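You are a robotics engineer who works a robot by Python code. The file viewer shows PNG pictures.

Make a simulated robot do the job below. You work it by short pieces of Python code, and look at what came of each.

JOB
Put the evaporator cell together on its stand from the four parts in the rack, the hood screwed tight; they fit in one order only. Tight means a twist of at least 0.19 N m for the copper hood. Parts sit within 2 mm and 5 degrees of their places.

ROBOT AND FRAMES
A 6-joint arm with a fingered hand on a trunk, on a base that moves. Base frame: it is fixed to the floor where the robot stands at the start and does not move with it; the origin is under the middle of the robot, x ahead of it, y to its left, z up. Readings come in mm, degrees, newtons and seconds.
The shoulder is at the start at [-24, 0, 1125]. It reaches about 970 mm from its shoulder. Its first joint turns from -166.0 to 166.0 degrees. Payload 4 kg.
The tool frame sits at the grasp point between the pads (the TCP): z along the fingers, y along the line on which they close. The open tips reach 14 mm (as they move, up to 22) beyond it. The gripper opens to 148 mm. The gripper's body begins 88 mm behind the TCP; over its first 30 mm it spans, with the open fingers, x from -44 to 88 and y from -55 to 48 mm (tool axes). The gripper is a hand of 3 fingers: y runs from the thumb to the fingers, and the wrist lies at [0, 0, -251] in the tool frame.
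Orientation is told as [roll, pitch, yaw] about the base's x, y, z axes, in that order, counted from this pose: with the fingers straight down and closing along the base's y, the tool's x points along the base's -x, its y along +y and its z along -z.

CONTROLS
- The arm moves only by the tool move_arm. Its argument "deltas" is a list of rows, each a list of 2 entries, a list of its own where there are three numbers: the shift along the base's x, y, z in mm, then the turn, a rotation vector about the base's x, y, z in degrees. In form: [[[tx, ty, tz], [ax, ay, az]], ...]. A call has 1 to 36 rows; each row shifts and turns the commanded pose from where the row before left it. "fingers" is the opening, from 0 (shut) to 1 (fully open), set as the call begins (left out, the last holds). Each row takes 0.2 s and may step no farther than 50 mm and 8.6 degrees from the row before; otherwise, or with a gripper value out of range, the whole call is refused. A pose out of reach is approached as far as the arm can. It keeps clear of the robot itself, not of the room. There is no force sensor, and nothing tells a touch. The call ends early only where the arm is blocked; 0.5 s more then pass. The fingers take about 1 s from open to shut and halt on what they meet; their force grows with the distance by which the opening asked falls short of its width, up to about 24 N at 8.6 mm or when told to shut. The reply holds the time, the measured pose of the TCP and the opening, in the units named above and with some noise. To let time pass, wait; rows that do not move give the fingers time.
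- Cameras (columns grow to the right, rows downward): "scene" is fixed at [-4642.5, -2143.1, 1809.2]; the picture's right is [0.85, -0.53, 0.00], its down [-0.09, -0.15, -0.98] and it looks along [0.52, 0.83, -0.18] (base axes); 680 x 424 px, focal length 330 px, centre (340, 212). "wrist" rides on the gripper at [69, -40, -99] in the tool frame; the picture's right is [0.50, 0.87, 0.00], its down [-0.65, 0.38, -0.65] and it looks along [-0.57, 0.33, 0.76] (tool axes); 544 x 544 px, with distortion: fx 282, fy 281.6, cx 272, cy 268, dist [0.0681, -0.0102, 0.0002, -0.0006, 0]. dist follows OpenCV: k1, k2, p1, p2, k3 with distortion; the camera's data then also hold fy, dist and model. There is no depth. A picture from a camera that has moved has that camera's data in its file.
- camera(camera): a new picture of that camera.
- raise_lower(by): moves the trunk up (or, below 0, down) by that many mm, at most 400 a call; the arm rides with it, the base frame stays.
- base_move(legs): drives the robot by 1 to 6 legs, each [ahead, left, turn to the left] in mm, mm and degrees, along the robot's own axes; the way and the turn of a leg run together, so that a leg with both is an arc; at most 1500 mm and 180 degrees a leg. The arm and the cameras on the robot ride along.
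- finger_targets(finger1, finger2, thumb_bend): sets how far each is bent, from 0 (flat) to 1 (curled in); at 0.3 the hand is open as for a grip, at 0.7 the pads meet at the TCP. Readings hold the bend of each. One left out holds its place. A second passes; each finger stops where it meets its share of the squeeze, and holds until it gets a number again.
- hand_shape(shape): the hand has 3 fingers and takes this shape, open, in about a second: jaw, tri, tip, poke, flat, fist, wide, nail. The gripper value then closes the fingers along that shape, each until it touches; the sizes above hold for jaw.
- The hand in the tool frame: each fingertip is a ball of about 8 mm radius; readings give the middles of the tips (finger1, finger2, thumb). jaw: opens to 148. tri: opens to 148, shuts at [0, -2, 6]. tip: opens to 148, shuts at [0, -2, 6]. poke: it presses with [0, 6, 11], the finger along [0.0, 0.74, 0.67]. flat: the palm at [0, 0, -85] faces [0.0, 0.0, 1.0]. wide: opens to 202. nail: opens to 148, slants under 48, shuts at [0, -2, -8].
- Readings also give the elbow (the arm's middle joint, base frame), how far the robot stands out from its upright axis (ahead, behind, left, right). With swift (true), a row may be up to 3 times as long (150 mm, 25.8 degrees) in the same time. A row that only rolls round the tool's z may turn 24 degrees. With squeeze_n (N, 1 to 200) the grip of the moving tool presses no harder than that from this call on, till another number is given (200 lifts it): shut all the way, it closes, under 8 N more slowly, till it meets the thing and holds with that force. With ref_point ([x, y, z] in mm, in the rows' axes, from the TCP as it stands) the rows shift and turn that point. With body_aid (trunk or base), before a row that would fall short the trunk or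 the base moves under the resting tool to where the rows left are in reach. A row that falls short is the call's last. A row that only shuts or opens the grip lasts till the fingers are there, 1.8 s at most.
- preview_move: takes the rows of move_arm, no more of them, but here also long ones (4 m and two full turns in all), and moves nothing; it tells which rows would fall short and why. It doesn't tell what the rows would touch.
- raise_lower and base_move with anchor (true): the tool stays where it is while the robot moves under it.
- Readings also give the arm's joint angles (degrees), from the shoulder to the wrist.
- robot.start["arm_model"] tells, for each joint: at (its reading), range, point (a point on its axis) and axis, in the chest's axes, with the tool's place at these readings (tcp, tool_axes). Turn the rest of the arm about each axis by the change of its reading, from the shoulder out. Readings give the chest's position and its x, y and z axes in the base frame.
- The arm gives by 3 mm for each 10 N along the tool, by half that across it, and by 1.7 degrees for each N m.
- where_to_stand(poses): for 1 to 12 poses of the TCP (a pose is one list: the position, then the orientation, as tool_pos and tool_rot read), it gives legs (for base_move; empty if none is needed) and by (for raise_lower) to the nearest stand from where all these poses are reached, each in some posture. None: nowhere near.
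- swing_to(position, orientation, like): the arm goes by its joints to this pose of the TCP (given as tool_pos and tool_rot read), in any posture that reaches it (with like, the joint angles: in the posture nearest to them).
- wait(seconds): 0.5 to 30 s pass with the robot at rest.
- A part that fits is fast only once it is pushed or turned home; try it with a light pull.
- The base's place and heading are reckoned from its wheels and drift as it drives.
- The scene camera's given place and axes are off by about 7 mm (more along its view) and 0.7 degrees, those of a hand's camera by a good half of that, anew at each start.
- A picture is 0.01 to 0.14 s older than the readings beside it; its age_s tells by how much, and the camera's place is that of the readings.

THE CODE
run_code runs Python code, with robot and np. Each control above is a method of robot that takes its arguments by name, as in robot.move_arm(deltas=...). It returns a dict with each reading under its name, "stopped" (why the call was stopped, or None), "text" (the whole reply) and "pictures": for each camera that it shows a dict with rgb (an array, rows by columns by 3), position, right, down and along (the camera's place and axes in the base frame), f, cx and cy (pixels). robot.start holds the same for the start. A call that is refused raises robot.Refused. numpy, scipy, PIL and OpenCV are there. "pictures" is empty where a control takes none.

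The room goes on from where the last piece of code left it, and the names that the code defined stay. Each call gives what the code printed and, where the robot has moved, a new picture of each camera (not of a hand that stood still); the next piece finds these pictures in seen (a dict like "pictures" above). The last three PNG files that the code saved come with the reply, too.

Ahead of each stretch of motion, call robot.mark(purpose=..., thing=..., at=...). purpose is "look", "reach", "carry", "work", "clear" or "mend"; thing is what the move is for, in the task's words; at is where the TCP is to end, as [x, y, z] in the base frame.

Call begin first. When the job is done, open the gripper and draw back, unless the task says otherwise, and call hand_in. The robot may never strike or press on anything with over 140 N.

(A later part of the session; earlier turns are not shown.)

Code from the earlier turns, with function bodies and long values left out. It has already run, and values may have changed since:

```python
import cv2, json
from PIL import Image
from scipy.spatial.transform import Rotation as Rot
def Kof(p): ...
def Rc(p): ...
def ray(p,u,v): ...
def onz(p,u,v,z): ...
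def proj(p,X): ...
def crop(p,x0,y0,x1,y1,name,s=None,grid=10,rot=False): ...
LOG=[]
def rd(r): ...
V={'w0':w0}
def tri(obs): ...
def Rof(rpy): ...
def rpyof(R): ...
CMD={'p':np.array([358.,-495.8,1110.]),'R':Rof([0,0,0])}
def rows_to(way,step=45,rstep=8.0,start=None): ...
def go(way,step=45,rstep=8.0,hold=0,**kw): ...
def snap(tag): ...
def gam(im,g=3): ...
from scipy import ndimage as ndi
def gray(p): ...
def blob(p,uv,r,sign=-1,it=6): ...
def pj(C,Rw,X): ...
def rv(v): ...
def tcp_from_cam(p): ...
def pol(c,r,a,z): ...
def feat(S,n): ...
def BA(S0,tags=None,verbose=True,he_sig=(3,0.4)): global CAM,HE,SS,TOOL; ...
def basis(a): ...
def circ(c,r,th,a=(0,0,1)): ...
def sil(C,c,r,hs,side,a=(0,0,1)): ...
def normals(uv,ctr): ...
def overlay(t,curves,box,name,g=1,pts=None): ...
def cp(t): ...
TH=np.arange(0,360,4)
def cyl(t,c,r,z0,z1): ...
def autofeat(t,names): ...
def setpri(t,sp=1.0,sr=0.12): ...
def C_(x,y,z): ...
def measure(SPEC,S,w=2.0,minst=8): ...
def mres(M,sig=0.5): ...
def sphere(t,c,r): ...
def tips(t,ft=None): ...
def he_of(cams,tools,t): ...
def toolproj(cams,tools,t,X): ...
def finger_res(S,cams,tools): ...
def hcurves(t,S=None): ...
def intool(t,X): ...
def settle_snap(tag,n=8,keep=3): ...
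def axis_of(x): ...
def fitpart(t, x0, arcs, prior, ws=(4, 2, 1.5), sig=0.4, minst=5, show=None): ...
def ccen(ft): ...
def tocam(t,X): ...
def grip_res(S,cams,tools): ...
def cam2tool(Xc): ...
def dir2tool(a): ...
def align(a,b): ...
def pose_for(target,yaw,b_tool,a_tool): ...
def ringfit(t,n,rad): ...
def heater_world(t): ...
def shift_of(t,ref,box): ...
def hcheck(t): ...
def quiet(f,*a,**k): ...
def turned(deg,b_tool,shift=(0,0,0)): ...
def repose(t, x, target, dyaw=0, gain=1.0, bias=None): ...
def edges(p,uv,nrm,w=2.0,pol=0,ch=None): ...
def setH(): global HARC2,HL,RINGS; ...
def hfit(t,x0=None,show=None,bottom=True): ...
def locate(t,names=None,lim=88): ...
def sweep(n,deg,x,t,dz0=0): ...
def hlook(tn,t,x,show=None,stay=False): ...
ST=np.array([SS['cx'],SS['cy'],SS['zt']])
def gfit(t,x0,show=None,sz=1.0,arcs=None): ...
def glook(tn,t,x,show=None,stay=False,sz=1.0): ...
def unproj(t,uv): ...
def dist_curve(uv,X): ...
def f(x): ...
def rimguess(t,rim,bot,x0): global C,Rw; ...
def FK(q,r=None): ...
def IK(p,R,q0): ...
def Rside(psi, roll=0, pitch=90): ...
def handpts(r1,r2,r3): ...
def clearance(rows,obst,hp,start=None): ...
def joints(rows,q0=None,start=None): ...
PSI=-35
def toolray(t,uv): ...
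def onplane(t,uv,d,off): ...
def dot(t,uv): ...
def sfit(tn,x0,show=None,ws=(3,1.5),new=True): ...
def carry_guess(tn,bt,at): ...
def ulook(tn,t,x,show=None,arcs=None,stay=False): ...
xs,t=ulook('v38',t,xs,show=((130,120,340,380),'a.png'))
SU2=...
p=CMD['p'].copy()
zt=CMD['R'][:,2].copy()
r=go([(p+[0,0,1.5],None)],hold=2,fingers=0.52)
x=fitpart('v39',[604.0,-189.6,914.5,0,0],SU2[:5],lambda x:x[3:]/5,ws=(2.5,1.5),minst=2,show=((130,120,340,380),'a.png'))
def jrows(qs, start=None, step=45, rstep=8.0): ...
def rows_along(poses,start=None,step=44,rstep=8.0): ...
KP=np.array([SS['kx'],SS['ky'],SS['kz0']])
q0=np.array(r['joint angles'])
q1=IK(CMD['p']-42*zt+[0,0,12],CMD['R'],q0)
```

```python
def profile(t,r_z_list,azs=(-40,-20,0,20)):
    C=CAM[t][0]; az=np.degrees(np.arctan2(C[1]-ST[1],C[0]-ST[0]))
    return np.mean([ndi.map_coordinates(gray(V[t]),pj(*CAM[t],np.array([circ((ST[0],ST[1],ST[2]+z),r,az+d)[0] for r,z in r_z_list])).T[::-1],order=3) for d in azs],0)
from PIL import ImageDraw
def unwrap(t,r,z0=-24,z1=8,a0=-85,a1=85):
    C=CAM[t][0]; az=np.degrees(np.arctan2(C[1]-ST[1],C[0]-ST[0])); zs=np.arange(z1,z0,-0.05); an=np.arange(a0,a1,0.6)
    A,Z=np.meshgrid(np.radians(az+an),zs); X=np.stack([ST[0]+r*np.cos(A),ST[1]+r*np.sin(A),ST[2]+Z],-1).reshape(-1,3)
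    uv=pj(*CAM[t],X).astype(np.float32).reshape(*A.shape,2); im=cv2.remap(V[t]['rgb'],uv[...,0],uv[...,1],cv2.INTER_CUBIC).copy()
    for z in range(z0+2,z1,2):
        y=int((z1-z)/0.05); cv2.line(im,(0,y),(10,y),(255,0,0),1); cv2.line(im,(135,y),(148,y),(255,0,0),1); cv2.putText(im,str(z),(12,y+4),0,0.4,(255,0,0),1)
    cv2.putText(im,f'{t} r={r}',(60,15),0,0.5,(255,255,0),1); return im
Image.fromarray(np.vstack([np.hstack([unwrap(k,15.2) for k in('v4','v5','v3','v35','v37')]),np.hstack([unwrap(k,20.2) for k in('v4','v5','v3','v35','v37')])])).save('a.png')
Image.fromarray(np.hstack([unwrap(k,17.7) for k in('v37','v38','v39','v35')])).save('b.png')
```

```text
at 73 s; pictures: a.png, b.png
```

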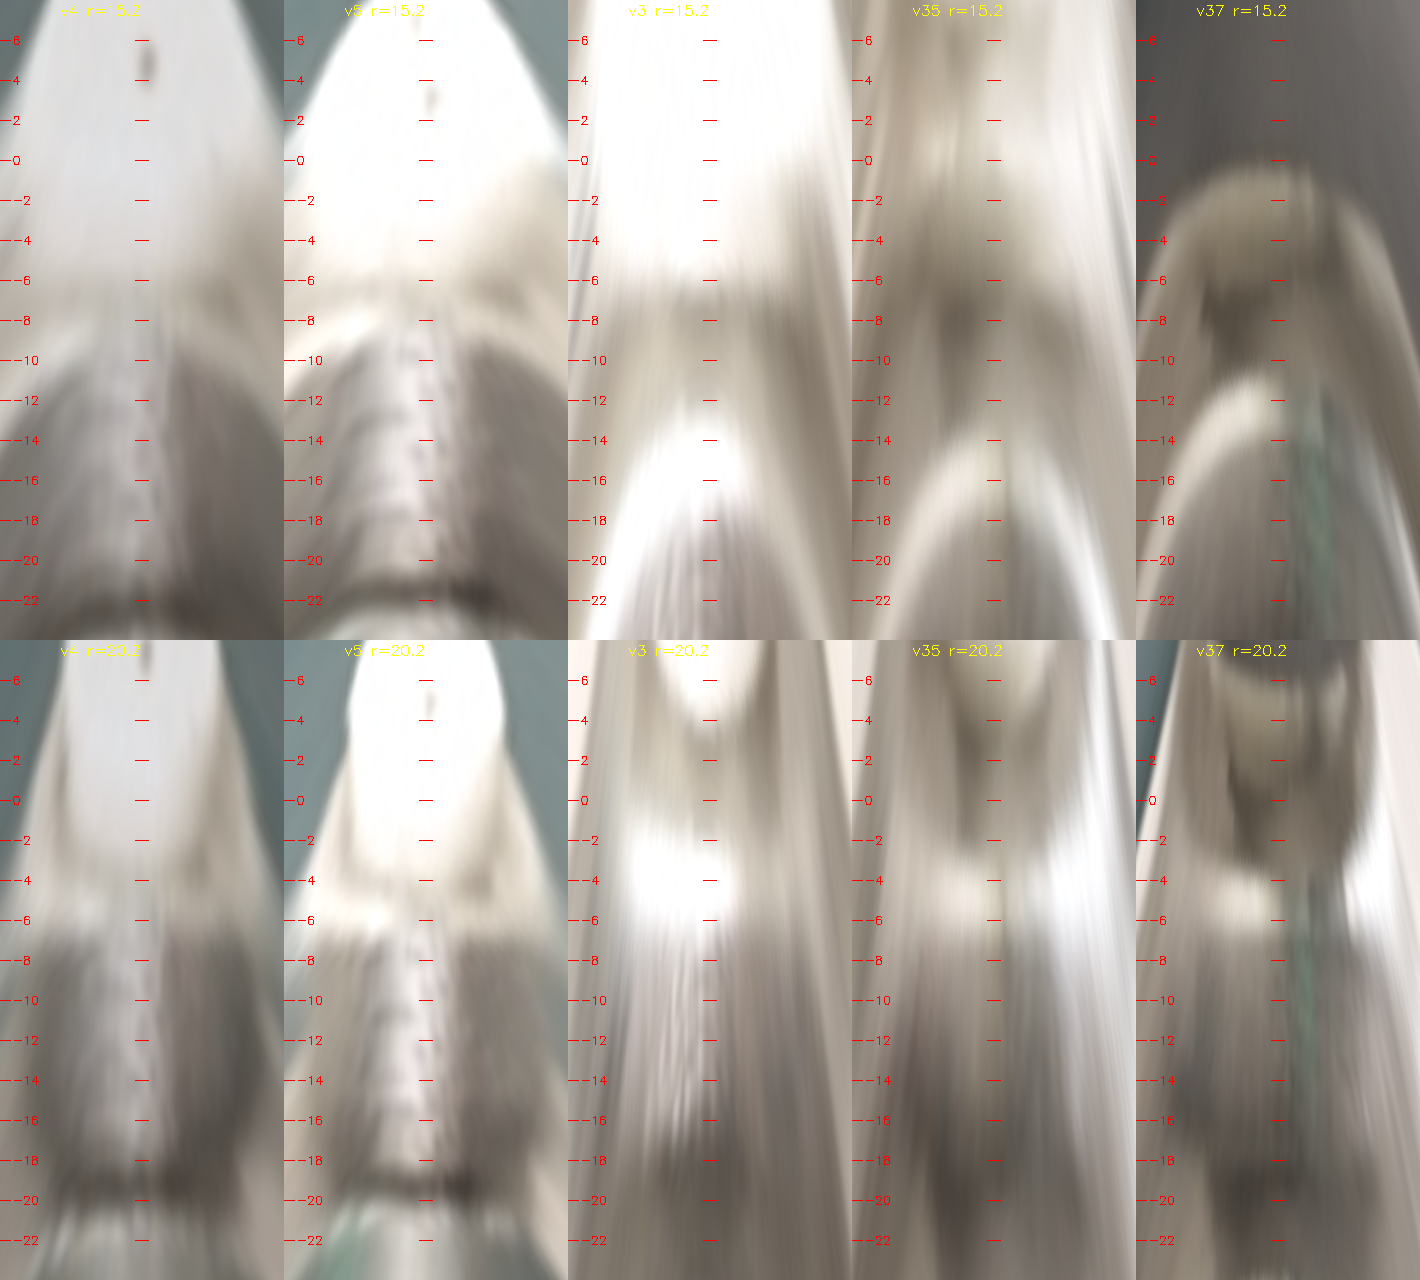

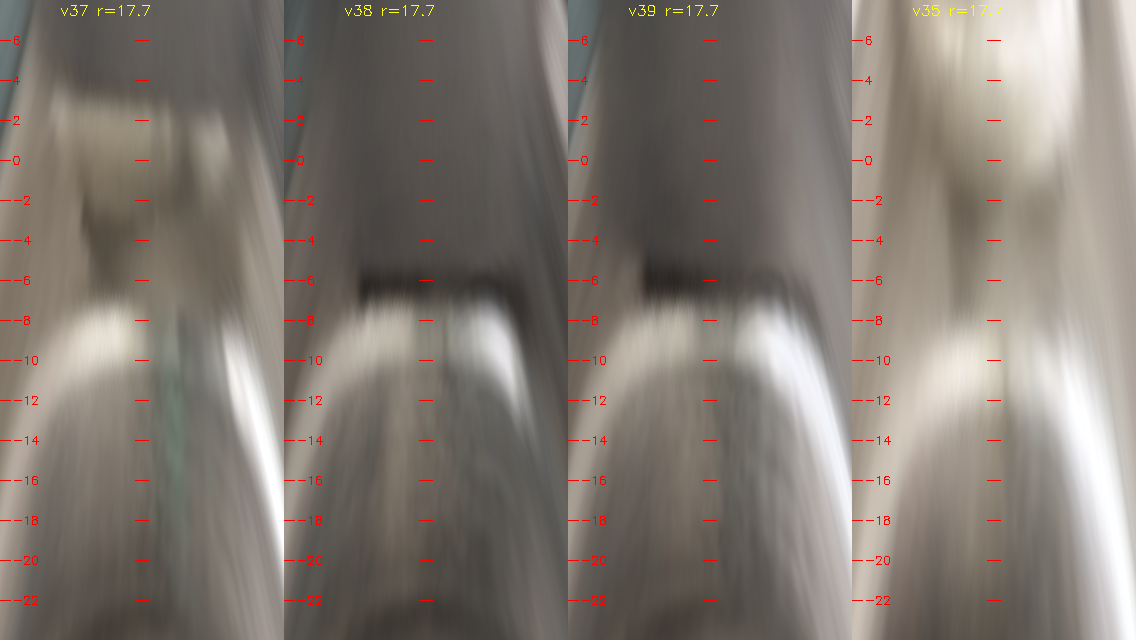

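```python
q0=IK(CMD['p'],CMD['R'],q0)
q1=IK(CMD['p']-45*zt+[0,0,18],CMD['R'],q0)
RK=Rof([0,0,-95]); PK=KP+[0,0,80]
q2=IK(PK,RK,[30,20,0,116,6,38,-30]); q15=IK(KP+[8,30,125],RK,q2)
qm=np.array([0,17,0,133,-62,50,-58.])
poses=jrows([q0,q1,qm,q15,q2]); poses[-1]=(PK,RK)
rows,pe,Re=rows_along(poses)
OB=[(ST[0],ST[1],18,850,981),(ST[0],ST[1],24,850,900),(SS['ox'],SS['oy'],24,850,943),(KP[0],KP[1],9,850,904)]
P=CMD['p']+np.cumsum([r_[0] for r_ in rows],0)
print(len(rows)); print(np.c_[P,clearance(rows,OB,handpts(48,48,53)),joints(rows)].round(0))
print(robot.preview_move(deltas=rows)['text'])
```

```text
37
[[ 560. -176.  968.   28.   30.  200.  152.   38.  -18.   45.    0.  138. -127.   96.  -81.]
 [ 549. -199.  974.    6.   46.  189.  133.   44.  -17.   43.    0.  138. -122.   93.  -79.]
 [ 539. -221.  977.   -5.   63.  177.  114.   47.  -16.   41.    0.  138. -118.   90.  -78.]
 [ 528. -242.  979.    9.   80.  170.   95.   49.  -15.   39.    0.  137. -113.   87.  -76.]
 [ 516. -261.  981.   24.   90.  165.   77.   51.  -14.   37.    0.  137. -109.   84.  -75.]
 [ 502. -276.  981.   41.  102.  152.   63.   53.  -12.   35.    0.  137. -105.   81.  -73.]
 [ 489. -290.  981.   58.  114.  144.   51.   54.  -11.   34.    0.  136. -100.   78.  -72.]
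 [ 475. -300.  980.   76.  127.  141.   43.   55.  -10.   32.    0.  136.  -96.   75.  -70.]
 [ 461. -308.  978.   94.  133.  142.   38.   55.   -9.   30.    0.  136.  -92.   71.  -69.]
 [ 448. -313.  975.  110.  137.  146.   37.   56.   -7.   28.    0.  135.  -88.   68.  -67.]
 [ 437. -315.  972.  114.  139.  153.   38.   56.   -6.   26.    0.  135.  -83.   65.  -66.]
 [ 427. -316.  969.  118.  140.  161.   41.   56.   -5.   24.    0.  134.  -79.   62.  -64.]
 [ 419. -314.  967.  121.  139.  169.   45.   56.   -4.   23.    0.  134.  -75.   59.  -63.]
 [ 414. -310.  964.  124.  136.  178.   50.   56.   -2.   21.    0.  134.  -71.   56.  -61.]
 [ 411. -305.  962.  127.  133.  185.   55.   57.   -1.   19.    0.  133.  -66.   53.  -60.]
 [ 410. -299.  961.  123.  128.  191.   60.   60.   -0.   17.    0.  133.  -62.   50.  -58.]
 [ 406. -300.  960.  123.  129.  198.   56.   61.    1.   17.    0.  132.  -59.   50.  -56.]
 [ 402. -302.  959.  123.  130.  205.   53.   61.    3.   17.    0.  131.  -55.   49.  -55.]
 [ 399. -302.  957.  123.  131.  201.   50.   62.    4.   17.    0.  130.  -52.   49.  -53.]
 [ 397. -303.  957.  123.  133.  196.   47.   63.    5.   16.    0.  130.  -49.   49.  -51.]
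 [ 396. -303.  956.  124.  135.  191.   45.   64.    7.   16.    0.  129.  -45.   48.  -50.]
 [ 395. -302.  955.  125.  137.  186.   42.   66.    8.   16.    0.  128.  -42.   48.  -48.]
 [ 396. -302.  955.  127.  140.  180.   40.   67.    9.   16.    0.  127.  -39.   48.  -46.]
 [ 397. -301.  954.  129.  143.  175.   38.   69.   11.   16.    0.  126.  -35.   47.  -45.]
 [ 399. -301.  955.  132.  147.  169.   37.   71.   12.   16.    0.  125.  -32.   47.  -43.]
 [ 401. -300.  955.  135.  151.  164.   36.   72.   13.   16.    0.  124.  -29.   47.  -41.]
 [ 405. -300.  956.  138.  156.  159.   35.   73.   15.   15.    0.  124.  -25.   46.  -40.]
 [ 409. -300.  957.  139.  161.  155.   36.   74.   16.   15.   -0.  123.  -22.   46.  -38.]
 [ 414. -300.  958.  141.  166.  151.   37.   76.   17.   15.    0.  122.  -18.   46.  -37.]
 [ 420. -301.  960.  143.  163.  147.   39.   79.   19.   15.   -0.  121.  -15.   45.  -35.]
 [ 427. -302.  963.  135.  154.  143.   42.   82.   20.   15.   -0.  120.  -12.   45.  -33.]
 [ 434. -304.  966.  125.  147.  140.   46.   86.   21.   15.   -0.  119.   -8.   45.  -32.]
 [ 441. -306.  969.  116.  140.  137.   50.   91.   23.   15.   -0.  118.   -5.   44.  -30.]
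 [ 452. -310.  975.  106.  133.  133.   57.   99.   24.   14.   -0.  117.   -1.   44.  -28.]
 [ 463. -315.  981.   99.  129.  130.   66.  108.   26.   14.    0.  116.    4.   43.  -26.]
 [ 460. -341.  946.  111.  128.  119.   43.   74.   30.   19.    0.  116.    6.   38.  -29.]
 [ 458. -346.  938.  116.  129.  119.   41.   66.   30.   20.    0.  116.    6.   37.  -30.]]
Traceback (most recent call last):
  File "code78", line 12, in <module>
    print(robot.preview_move(deltas=rows)['text'])
          ~~~~~~~~~~~~~~~~~~^^^^^^^^^^^^^
Refused: the rows must be a list of 1 to 36 entries
at 73 s; pictures: none, as the robot has not moved
```

```python
def smooth(way,n=25):
    # way: list of (p,(psi,roll,pitch)); linear in the parameters
    out=[]
    for (p,a),(q,b) in zip(way[:-1],way[1:]):
        for s in np.linspace(0,1,n+1)[1:]:
            out.append((np.array(p)*(1-s)+np.array(q)*s,Rside(*(np.array(a,float)*(1-s)+np.array(b,float)*s))))
    return out
RK=Rof([0,0,-10])
W=[(CMD['p'],(-35,180,88.5)),(CMD['p']-40*zt+[0,0,22],(-35,182,86)),([535,-178,1025],(-35,205,66)),([505,-230,1030],(-35,255,36)),([470,-310,1000],(-35,315,8)),(KP+[1,5,100],(-35,332,1)),(PK,(-35,335,0))]
rows,pe,Re=rows_along(smooth(W),rstep=8.4)
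P=CMD['p']+np.cumsum([r_[0] for r_ in rows],0)
print(len(rows),rpyof(Re)); print(np.c_[P,clearance(rows,OB,handpts(48,48,53)),joints(rows)].round(0))
print(robot.preview_move(deltas=rows)['text'])
```

```text
25 [  0.   0. -10.]
[[ 561. -178.  974.   27.   33.  199.  152.   45.  -18.   42.   -0.  139. -127.   93.  -83.]
 [ 554. -177.  987.   30.   46.  208.  158.   60.  -18.   36.   -0.  142. -127.   86.  -80.]
 [ 548. -177.  999.   38.   59.  209.  165.   74.  -18.   29.   -0.  144. -127.   79.  -78.]
 [ 542. -178. 1011.   48.   73.  212.  171.   89.  -18.   22.   -0.  145. -126.   71.  -77.]
 [ 536. -178. 1023.   58.   87.  216.  178.  104.  -17.   16.   -0.  146. -123.   62.  -77.]
 [ 531. -184. 1026.   62.   93.  211.  177.  110.  -15.   12.   -0.  146. -122.   55.  -74.]
 [ 528. -190. 1026.   65.   96.  206.  167.  113.  -13.    9.   -0.  146. -121.   49.  -72.]
 [ 524. -197. 1027.   67.  100.  203.  159.  116.  -11.    6.   -0.  145. -120.   43.  -70.]
 [ 521. -203. 1027.   69.  104.  201.  150.  119.   -8.    4.   -0.  144. -117.   38.  -69.]
 [ 517. -209. 1028.   71.  108.  200.  143.  123.   -6.    2.   -0.  143. -113.   32.  -69.]
 [ 513. -215. 1029.   73.  111.  200.  137.  127.   -3.    1.    0.  142. -107.   27.  -72.]
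 [ 510. -222. 1029.   74.  115.  201.  131.  131.   -0.   -0.   -0.  141.  -97.   22.  -77.]
 [ 506. -228. 1030.   75.  119.  195.  127.  136.    2.   -1.   -0.  139.  -84.   19.  -86.]
 [ 502. -236. 1028.   76.  120.  183.  120.  138.    5.   -1.   -0.  137.  -69.   17.  -97.]
 [ 498. -246. 1024.   76.  121.  171.  113.  138.    8.   -1.   -0.  136.  -52.   16. -108.]
 [ 494. -256. 1020.   76.  121.  161.  107.  135.   11.    0.   -0.  134.  -35.   16. -120.]
 [ 490. -265. 1017.   78.  122.  152.  102.  131.   14.    1.   -0.  132.  -21.   18. -128.]
 [ 485. -275. 1013.   80.  123.  145.   98.  128.   17.    2.   -0.  130.  -12.   21. -132.]
 [ 481. -284. 1010.   84.  125.  141.   96.  125.   19.    4.   -0.  128.   -5.   25. -133.]
 [ 477. -294. 1006.   88.  127.  140.   93.  123.   21.    5.   -0.  126.   -1.   29. -132.]
 [ 473. -304. 1002.   93.  131.  141.   92.  122.   24.    7.    0.  123.    2.   33. -129.]
 [ 468. -315.  993.   99.  133.  143.   82.  115.   26.   10.    0.  121.    4.   36. -125.]
 [ 463. -329.  975.  108.  134.  139.   65.   99.   28.   14.    0.  119.    5.   37. -121.]
 [ 459. -343.  952.  121.  139.  122.   51.   79.   30.   18.    0.  117.    6.   38. -116.]
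 [ 458. -346.  938.  125.  137.  115.   41.   66.   30.   20.    0.  116.    6.   37. -115.]]
every row is in reach
fingertips at the last pose, as now bent (base frame): [[423.0, -315.0, 932.0], [502.0, -330.0, 932.0], [449.0, -396.0, 932.0]]
at 73 s; pictures: scene, wrist
```

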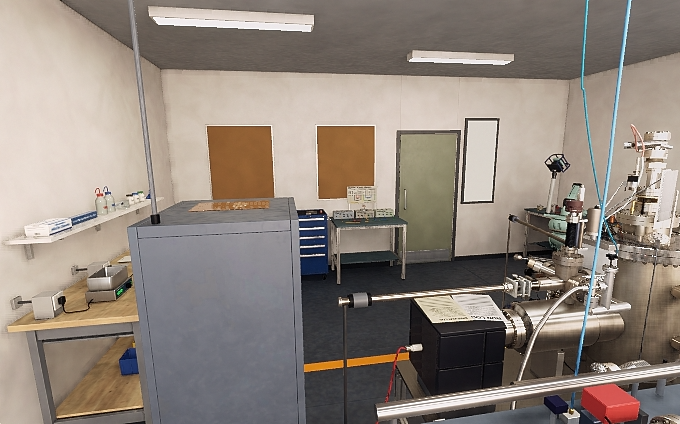

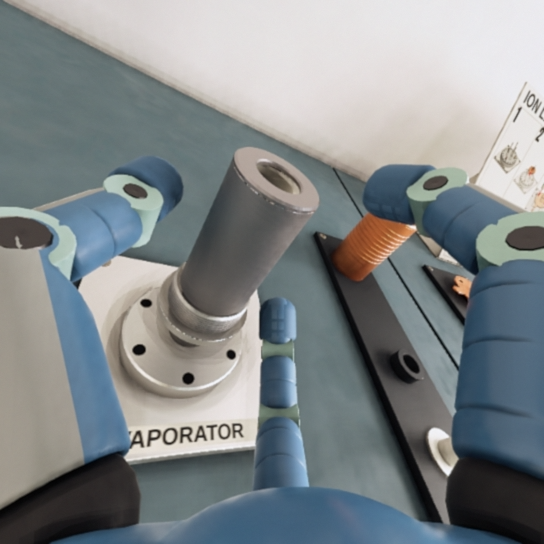

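```python
W=[(CMD['p'],(-35,180,88.5)),(CMD['p']-38*zt+[0,0,22],(-36,180,86)),([552,-168,1028],(-42,198,66)),([520,-222,1032],(-48,242,38)),([474,-308,1000],(-42,308,8)),(KP+[1,5,100],(-36,331,1)),(PK,(-35,335,0))]
rows,pe,Re=rows_along(smooth(W),rstep=8.4); rows+=[[[0,0,0],[0,0,0]]]
Q=joints(rows); print(len(rows),clearance(rows,OB,handpts(48,48,53)).min(0),Q.min(0).round(0),Q.max(0).round(0),np.abs(np.diff(Q,axis=0)).max(0).round(0))
assert 'every row is in reach' in robot.preview_move(deltas=rows)['text']
robot.mark(purpose='reach',thing='crucible',at=[round(KP[0]),round(KP[1]),895])
r=robot.move_arm(deltas=rows); LOG.append(r); rd(r); CMD['p'],CMD['R']=pe,Re
settle_snap('v40'); t='v40'
KL=SS['kz1']-SS['kz0']
overlay(t,[circ(KP,17.2,TH),circ(KP+[0,0,2],8,TH),circ(KP+[0,0,KL],8,TH)],(220,120,340,260),'a.png',g=2)
```

```text
25 [ 26.35  34.88 114.82  40.83  47.28] [ -21.    2.   -0.  116. -126.   23. -126.] [ 30.  42.   0. 140.   6.  92. -85.] [ 4.  7.  0.  2. 12.  9.  7.]
{'stopped': None, 'time': 78.3, 'tool_pos': [458.8, -346.2, 936.1], 'tool_rot': [0.1, -0.1, -10.0], 'grip_width': 77.5, 'bend': [0.49, 0.49, 0.49], 'fingertips': [[41.9, 24.5, 6.0], [-41.6, 22.6, 5.7], [0.5, -47.0, 5.8]], 'joint angles': [30.3, 20.3, 0.0, 116.4, 6.6, 36.9, -115.2], 'robot x, y, heading': [100.1, -129.3, -0.3]}
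  cam [ 383.3 -373.3 1035.5] tcp from cam [ 458.2  -345.89  936.5 ]
at 78 s; pictures: scene, wrist, a.png
```

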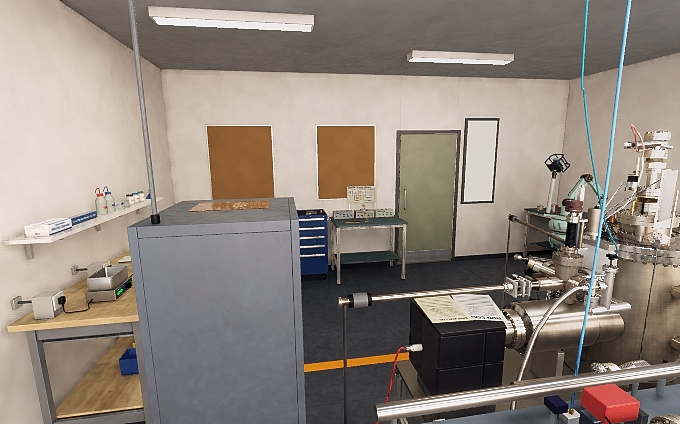

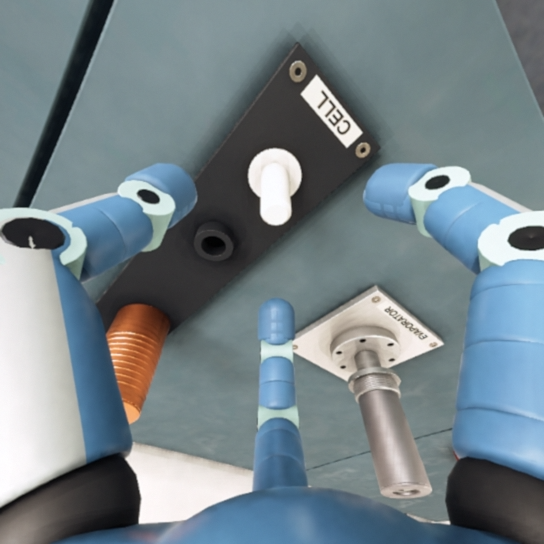

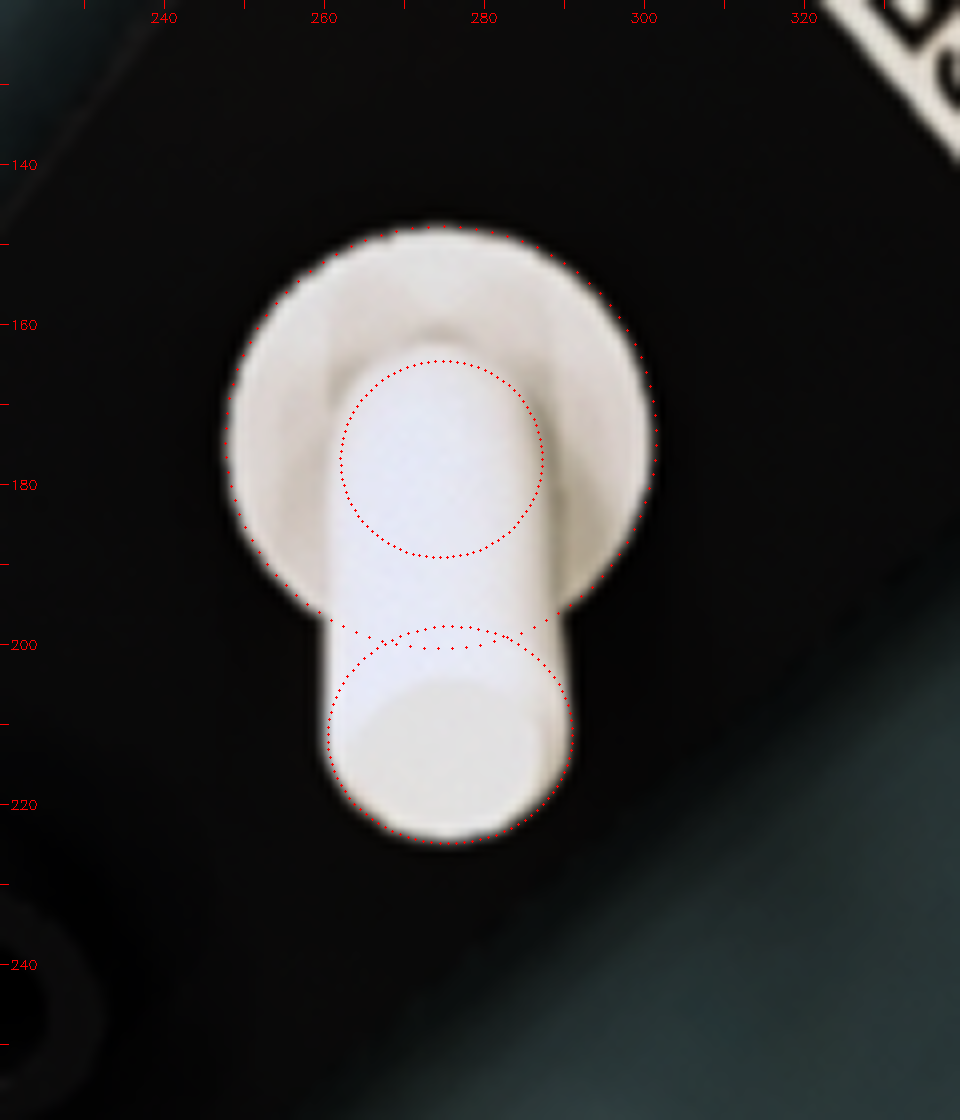

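```python
KA=[(0.3,17.2,-130,130,-1),('sil',8.5,32,42,1,-1),('sil',8.5,32,42,-1,-1)]
xk=fitpart(t,[*KP,0,0],KA,lambda x:np.r_[(x[2]-KP[2])/1,x[3:]/0.1],ws=(2,1.5),minst=3)
kt=intool(t,xk[:3]+[0,0,34]); print(kt)
d=TOOL[t][1]@np.array([kt[0],kt[1]-0.5,0]); d[2]=0
p=CMD['p']+d; dz=TOOL[t][0][2]-CMD['p'][2]
r=go([([p[0],p[1],915],None,24),([p[0],p[1],897-dz*0.5],None,9)],hold=1,fingers=0.19)
settle_snap('v41'); t='v41'
xk=fitpart(t,xk,KA[:1],lambda x:np.r_[(x[2]-KP[2])/1,x[3:]/0.1],ws=(4,2,1.5),minst=3,show=((210,150,350,310),'a.png'))
print(intool(t,xk[:3]+[0,0,34]),ccen(r['fingertips']))
```

```text
v40 fit [ 458.26 -346.38  858.09    0.      0.01] sd [0.17 0.09 0.52 0.1  0.08] res [(32, -0.05, 0.18), (8, 0.19, 0.14), (8, 0.17, 0.11)]
[ 0.18 -0.59 44.77]
{'stopped': None, 'time': 79.6, 'tool_pos': [458.8, -346.8, 897.5], 'tool_rot': [0.1, -0.1, -9.9], 'grip_width': 28.0, 'bend': [0.63, 0.63, 0.63], 'fingertips': [[18.1, 8.7, 5.1], [-18.6, 8.9, 4.8], [0.1, -20.6, 5.9]], 'joint angles': [30.1, 25.1, 0.0, 117.1, 7.5, 31.4, -116.2], 'robot x, y, heading': [100.1, -129.4, -0.3]}
  cmd [ 457.79 -347.21  897.67] [  0.   0. -10.] err [ 1.01  0.41 -0.17]
  cam [ 382.8 -374.6  995.7] tcp from cam [ 457.7  -347.19  896.7 ]
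v41 fit [ 458.64 -345.92  857.07   -0.01   -0.  ] sd [0.34 0.18 0.9  0.1  0.1 ] res [(21, 0.06, 0.27)]
[-0.21  1.12  6.18] (array([-0.3 , -0.18]), np.float64(20.427972896835804))
at 80 s; pictures: scene, wrist, a.png
```

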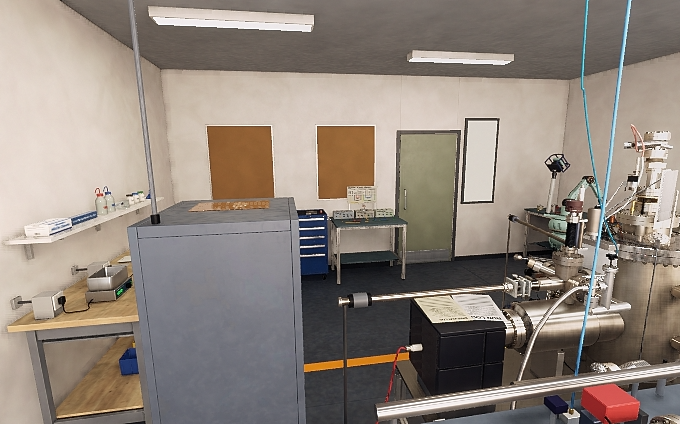

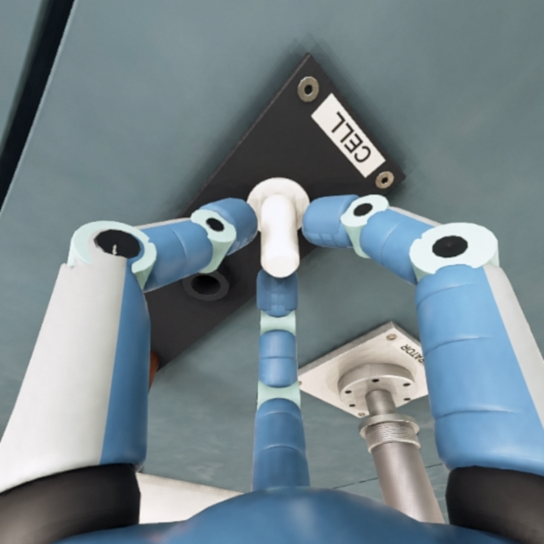

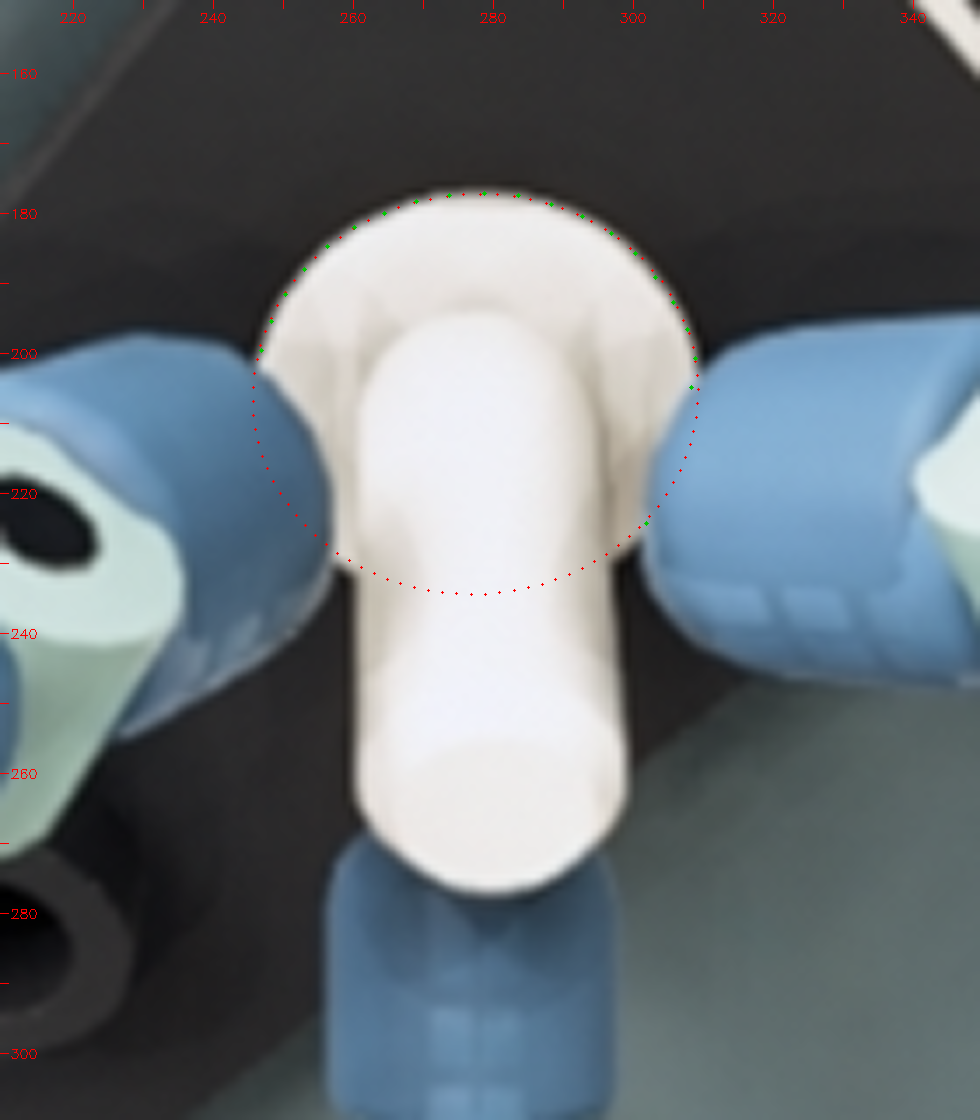

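```python
r=go([],hold=1,fingers=0,squeeze_n=4)
robot.mark(purpose='carry',thing='crucible, to a place for regripping',at=[604,-190,1020])
p=CMD['p'].copy()
r=go([(p+[0,0,10],None,5),(p+[0,0,60],None,25),([520,-280,1025],[0,0,-20]),([590,-205,1038],[0,0,-32]),([603.6,-189.7,1030],[0,0,-35],12)],hold=2)
settle_snap('v42'); t='v42'; locate(t)
g=TOOL[t][0]+TOOL[t][1]@np.array([0,0.5,39.3])
TOP=ST+[-0.8,0.5,61.6]
overlay(t,[circ(g,17.2,TH),circ(TOP,17.7,TH)],(210,140,350,300),'a.png')
```

```text
{'stopped': None, 'time': 80.8, 'tool_pos': [458.9, -346.9, 897.5], 'tool_rot': [0.1, -0.1, -9.9], 'grip_width': 13.5, 'bend': [0.67, 0.67, 0.67], 'fingertips': [[13.3, 6.7, 5.2], [-13.3, 7.2, 5.0], [-1.4, -13.2, 6.0]], 'joint angles': [30.1, 25.1, 0.0, 117.1, 7.5, 31.4, -116.2], 'robot x, y, heading': [100.1, -129.4, -0.3]}
  cmd [ 457.79 -347.21  897.67] [  0.   0. -10.] err [ 1.11  0.31 -0.17]
{'stopped': None, 'time': 83.8, 'tool_pos': [603.4, -190.6, 1029.8], 'tool_rot': [-0.2, 0.0, -35.0], 'grip_width': 12.6, 'bend': [0.66, 0.67, 0.67], 'fingertips': [[13.6, 6.9, 5.3], [-12.8, 7.9, 5.9], [0.4, -12.7, 4.8]], 'joint angles': [6.7, 22.1, 0.0, 92.4, 0.9, 58.1, -62.2], 'robot x, y, heading': [100.1, -129.4, -0.3]}
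  cmd [ 603.6 -189.7 1030. ] [  0.   0. -35.] err [-0.2 -0.9 -0.2]
  cam [ 523.9 -183.8 1128.9] tcp from cam [ 603.36 -190.61 1029.9 ]
v42 used ['s1', 's2', 's3', 'h1', 'h2', 'h6x'] rms 0.13 tool-cmd [-0.36 -0.19  0.08] rot [-0.08  0.11  0.05]
at 84 s; pictures: scene, wrist, a.png
```

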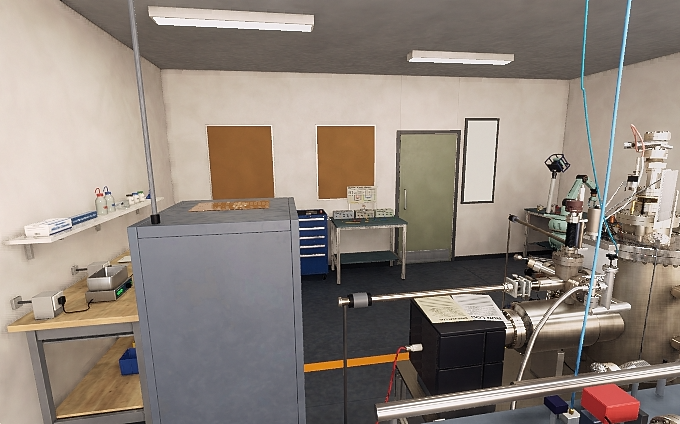

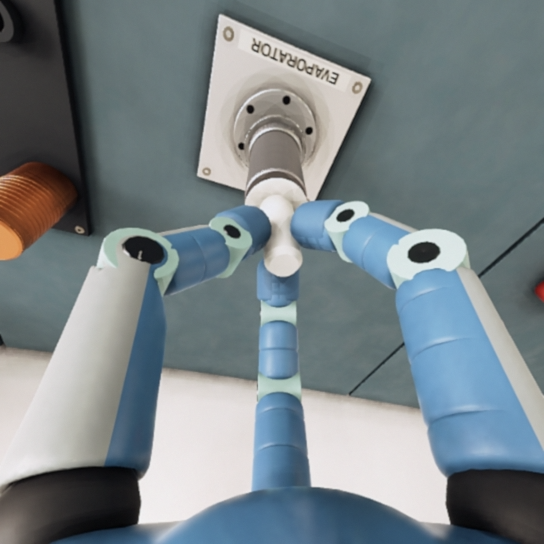

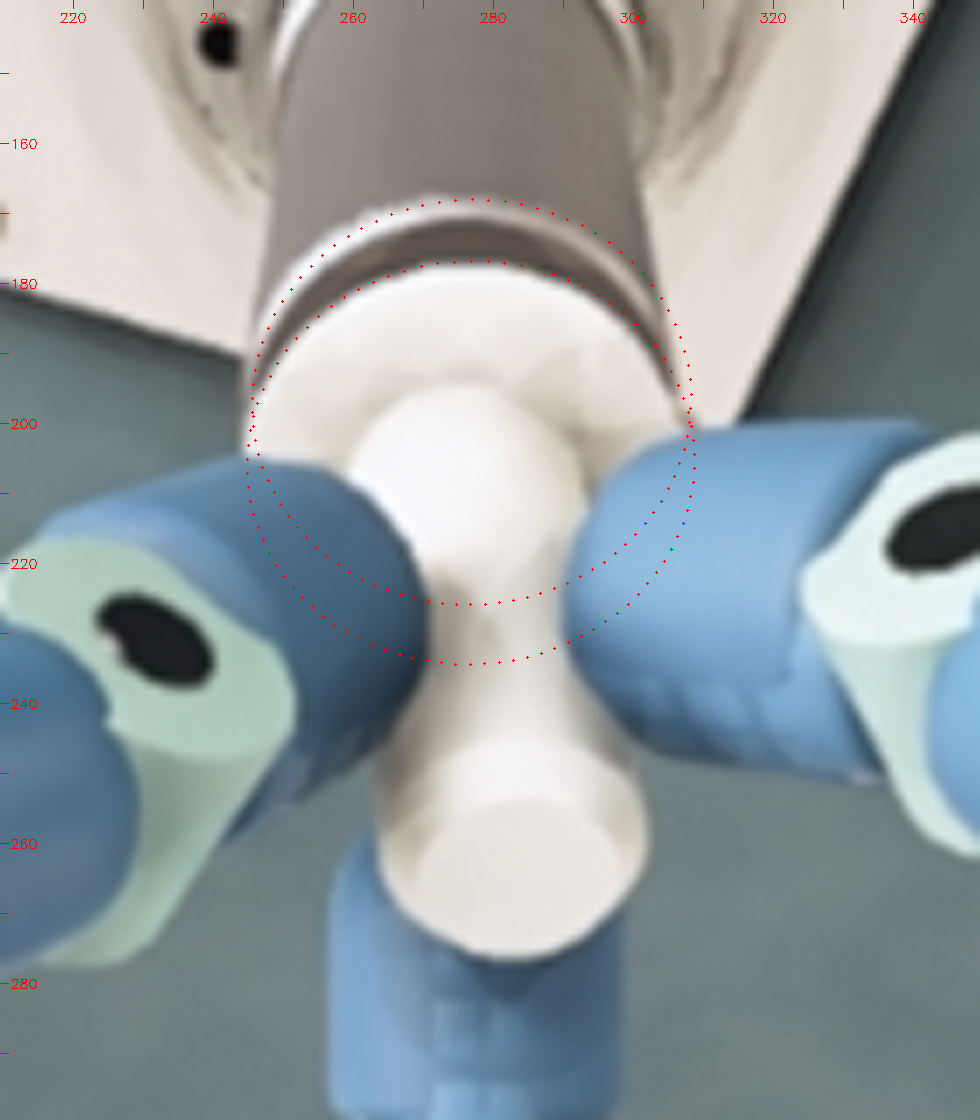

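```python
p=CMD['p'].copy()
r=go([(p+[0.3,0.6,-6],None),(p+[0.3,0.6,-10.6],None,2.3)],hold=1)
robot.mark(purpose='clear',thing='crucible',at=[604,-190,1050])
r=go([],hold=2,fingers=0.24)
settle_snap('v43'); t='v43'; locate(t)
xk=fitpart(t,[*TOP,0,0],[(0.3,17.2,-75,75,-1),('sil',8.45,32,42,1,-1),('sil',8.45,32,42,-1,-1)],lambda x:np.r_[(x[2]-TOP[2])/0.5,x[3:]/0.3],ws=(3,2,1.5),minst=3,show=((210,140,350,300),'a.png'))
print(xk[:3]-ST)
```

```text
{'stopped': None, 'time': 84.7, 'tool_pos': [604.1, -188.2, 1018.6], 'tool_rot': [-0.2, 0.0, -35.0], 'grip_width': 13.0, 'bend': [0.67, 0.67, 0.67], 'fingertips': [[13.6, 6.9, 5.3], [-12.9, 6.1, 5.2], [0.6, -12.8, 6.4]], 'joint angles': [6.6, 22.9, 0.0, 93.0, 0.9, 56.7, -62.1], 'robot x, y, heading': [100.1, -129.4, -0.3]}
  cmd [ 603.9 -189.1 1019.4] [  0.   0. -35.] err [ 0.2  0.9 -0.8]
{'stopped': None, 'time': 86.1, 'tool_pos': [604.2, -188.2, 1018.5], 'tool_rot': [-0.1, 0.0, -35.0], 'grip_width': 35.5, 'bend': [0.61, 0.6, 0.61], 'fingertips': [[21.9, 12.0, 6.1], [-21.7, 12.7, 6.8], [0.0, -26.6, 6.3]], 'joint angles': [6.6, 22.9, 0.0, 93.0, 0.9, 56.6, -62.1], 'robot x, y, heading': [100.1, -129.4, -0.3]}
  cmd [ 603.9 -189.1 1019.4] [  0.   0. -35.] err [ 0.3  0.9 -0.9]
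  cam [ 525.9 -181.5 1118. ] tcp from cam [ 605.36 -188.31 1019.  ]
v43 used ['s1', 's2', 's3', 'h1', 'h2', 'h6x'] rms 0.14 tool-cmd [-0.03  0.2  -0.46] rot [-0.1   0.1   0.06]
v43 fit [ 602.43 -189.8   980.63    2.89    2.87] sd [0.3  0.16 0.5  1.17 0.26] res [(16, -0.12, 0.56), (8, 0.41, 0.26), (8, 0.33, 0.47)]
[-1.93  0.02 61.47]
at 86 s; pictures: scene, wrist, a.png
```

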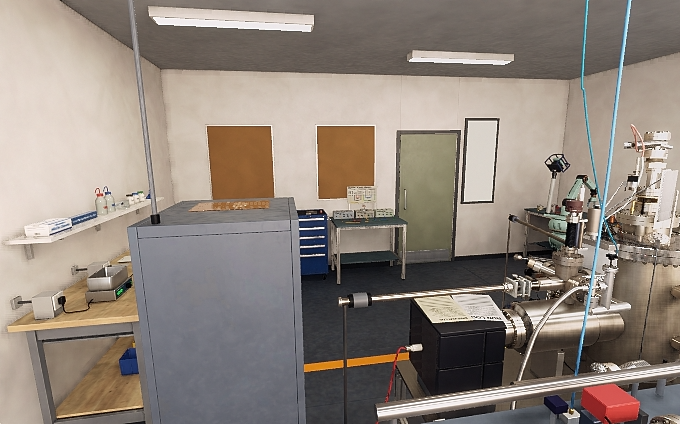

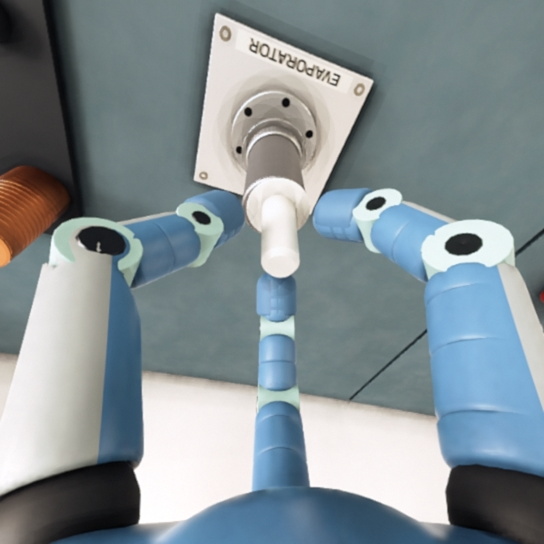

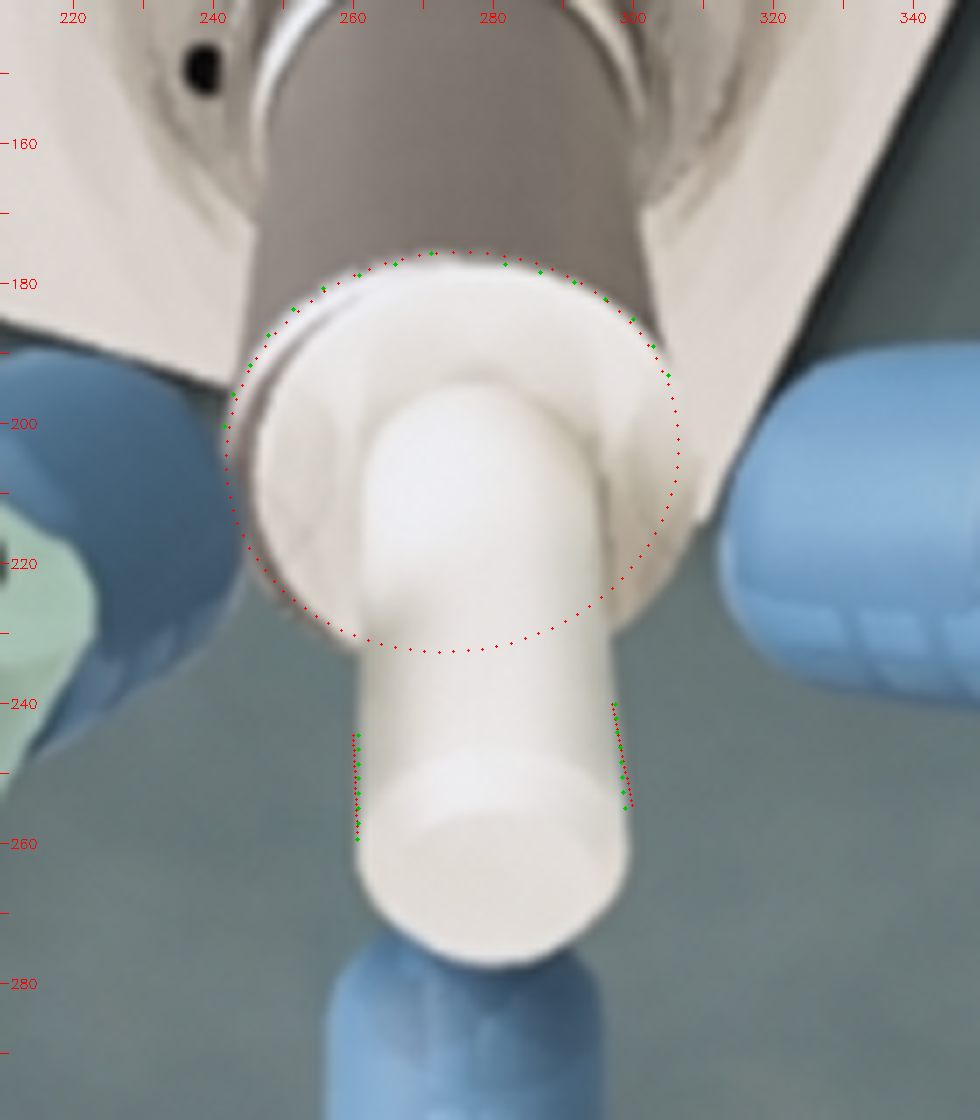

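```python
KB=np.array([603.8,-188.5,TOP[2]])
p=CMD['p'].copy()
r=go([(p+[0,0,18],None,18),(p+[-3,3,42],Rof([0,0,-36]),24)],squeeze_n=12)
robot.mark(purpose='reach',thing='crucible, from the side',at=[612,-176,997])
r=robot.finger_targets(finger1=0.725,finger2=0.36,thumb_bend=0.52); LOG.append(r); rd(r)
# pinch line skewed by about 8 degrees: roll so that it is level
def pinch_frame(phi):
    u=np.array([np.sin(np.radians(phi)),np.cos(np.radians(phi)),0]); ax=np.array([u[1],-u[0],0]); return u,ax
PHI=8; u_,ax_=pinch_frame(PHI)
for ro in(-PHI,PHI): print(ro,Rside(PSI,ro)@ax_)
```

```text
{'stopped': None, 'time': 87.1, 'tool_pos': [600.8, -186.6, 1062.3], 'tool_rot': [-0.1, -0.1, -35.9], 'grip_width': 35.5, 'bend': [0.61, 0.6, 0.61], 'fingertips': [[21.9, 12.0, 6.1], [-21.7, 12.7, 6.8], [0.0, -26.6, 6.3]], 'joint angles': [6.3, 19.6, 0.0, 90.9, 0.8, 61.9, -60.7], 'robot x, y, heading': [100.1, -129.4, -0.3]}
  cmd [ 600.9 -186.1 1061.4] [  0.   0. -36.] err [-0.1 -0.5  0.9]
{'stopped': None, 'time': 88.4, 'tool_pos': [601.1, -186.7, 1062.0], 'tool_rot': [-0.1, -0.1, -35.9], 'grip_width': 31.7, 'bend': [0.7, 0.43, 0.52], 'fingertips': [[8.1, 4.6, 5.6], [-48.8, 27.9, 10.0], [0.6, -40.5, 5.8]], 'joint angles': [6.4, 19.7, 0.0, 90.8, 0.8, 61.9, -60.7], 'robot x, y, heading': [100.1, -129.4, -0.3]}
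-8 [-0.16 -0.23 -0.96]
8 [-0.  0. -1.]
at 88 s; pictures: scene, wrist
```

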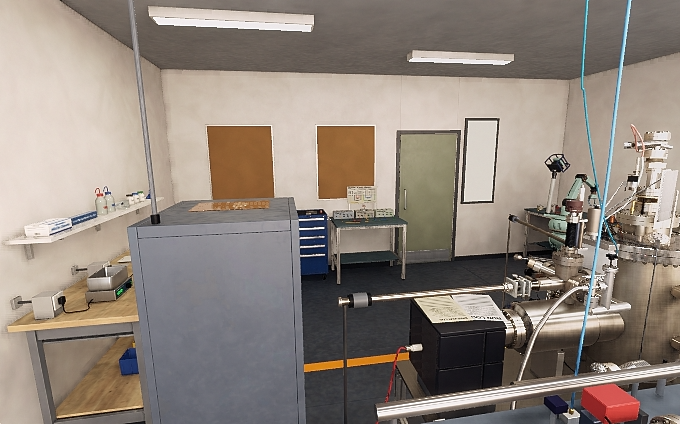

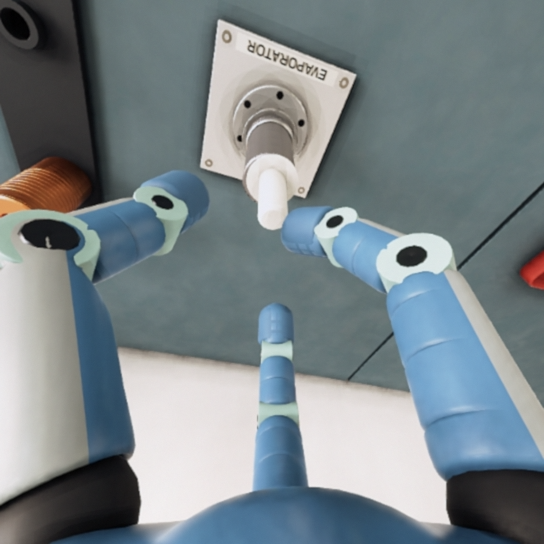

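```python
RS2=Rside(PSI,PHI); KPIN=KB+[0,0,16.5]
PRE=KPIN-RS2@np.array([2.4,-16,49])
W=[(CMD['p'],(-35,1,0)),(KB+[-24,24,86],(-35,3,28)),(KB+[-38,44,62],(-35,6,62)),(PRE,(-35,PHI,90))]
rows,pe,Re=rows_along(smooth(W),rstep=8.2); rows+=[[[0,0,0],[0,0,0]]]*2
OB=[(ST[0],ST[1],18,850,983),(ST[0],ST[1],24,850,900),(KB[0],KB[1],9,980,1029)]
Q=joints(rows); cl=clearance(rows,OB,handpts(3,72,41)); print(len(rows),cl.min(0),Q.min(0).round(0),Q.max(0).round(0),np.abs(np.diff(Q,axis=0)).max(0).round(0))
assert 'every row is in reach' in robot.preview_move(deltas=rows)['text'] and cl.min()>10
r=robot.move_arm(deltas=rows); LOG.append(r); rd(r); CMD['p'],CMD['R']=pe,Re
settle_snap('v44'); t='v44'
overlay(t,[circ(KB,17.2,TH),circ(KB+[0,0,48],6.2,TH),sil(CAM[t][0],KB,8.4,np.arange(2,44.),1),sil(CAM[t][0],KB,8.4,np.arange(2,44.),-1)],(170,90,400,320),'a.png')
```

```text
14 [24.84 84.08 19.83 41.97] [ -22.    4.   -0.   99. -123.   30.  -55.] [  4.  41.  -0. 139.  -4.  94.  99.] [ 4.  8.  0.  8. 25. 12. 28.]
{'stopped': None, 'time': 91.3, 'tool_pos': [572.2, -148.6, 1001.8], 'tool_rot': [90.6, -81.9, -125.6], 'grip_width': 29.3, 'bend': [0.72, 0.36, 0.52], 'fingertips': [[4.2, 2.5, 3.1], [-62.0, 36.5, 5.7], [0.6, -40.5, 5.8]], 'joint angles': [-22.3, 40.7, 0.0, 136.1, -122.7, 94.6, 99.7], 'robot x, y, heading': [100.1, -129.4, -0.3]}
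  cam [ 473.4 -114.8  928.2] tcp from cam [ 571.71 -147.   1002.1 ]
at 91 s; pictures: scene, wrist, a.png
```

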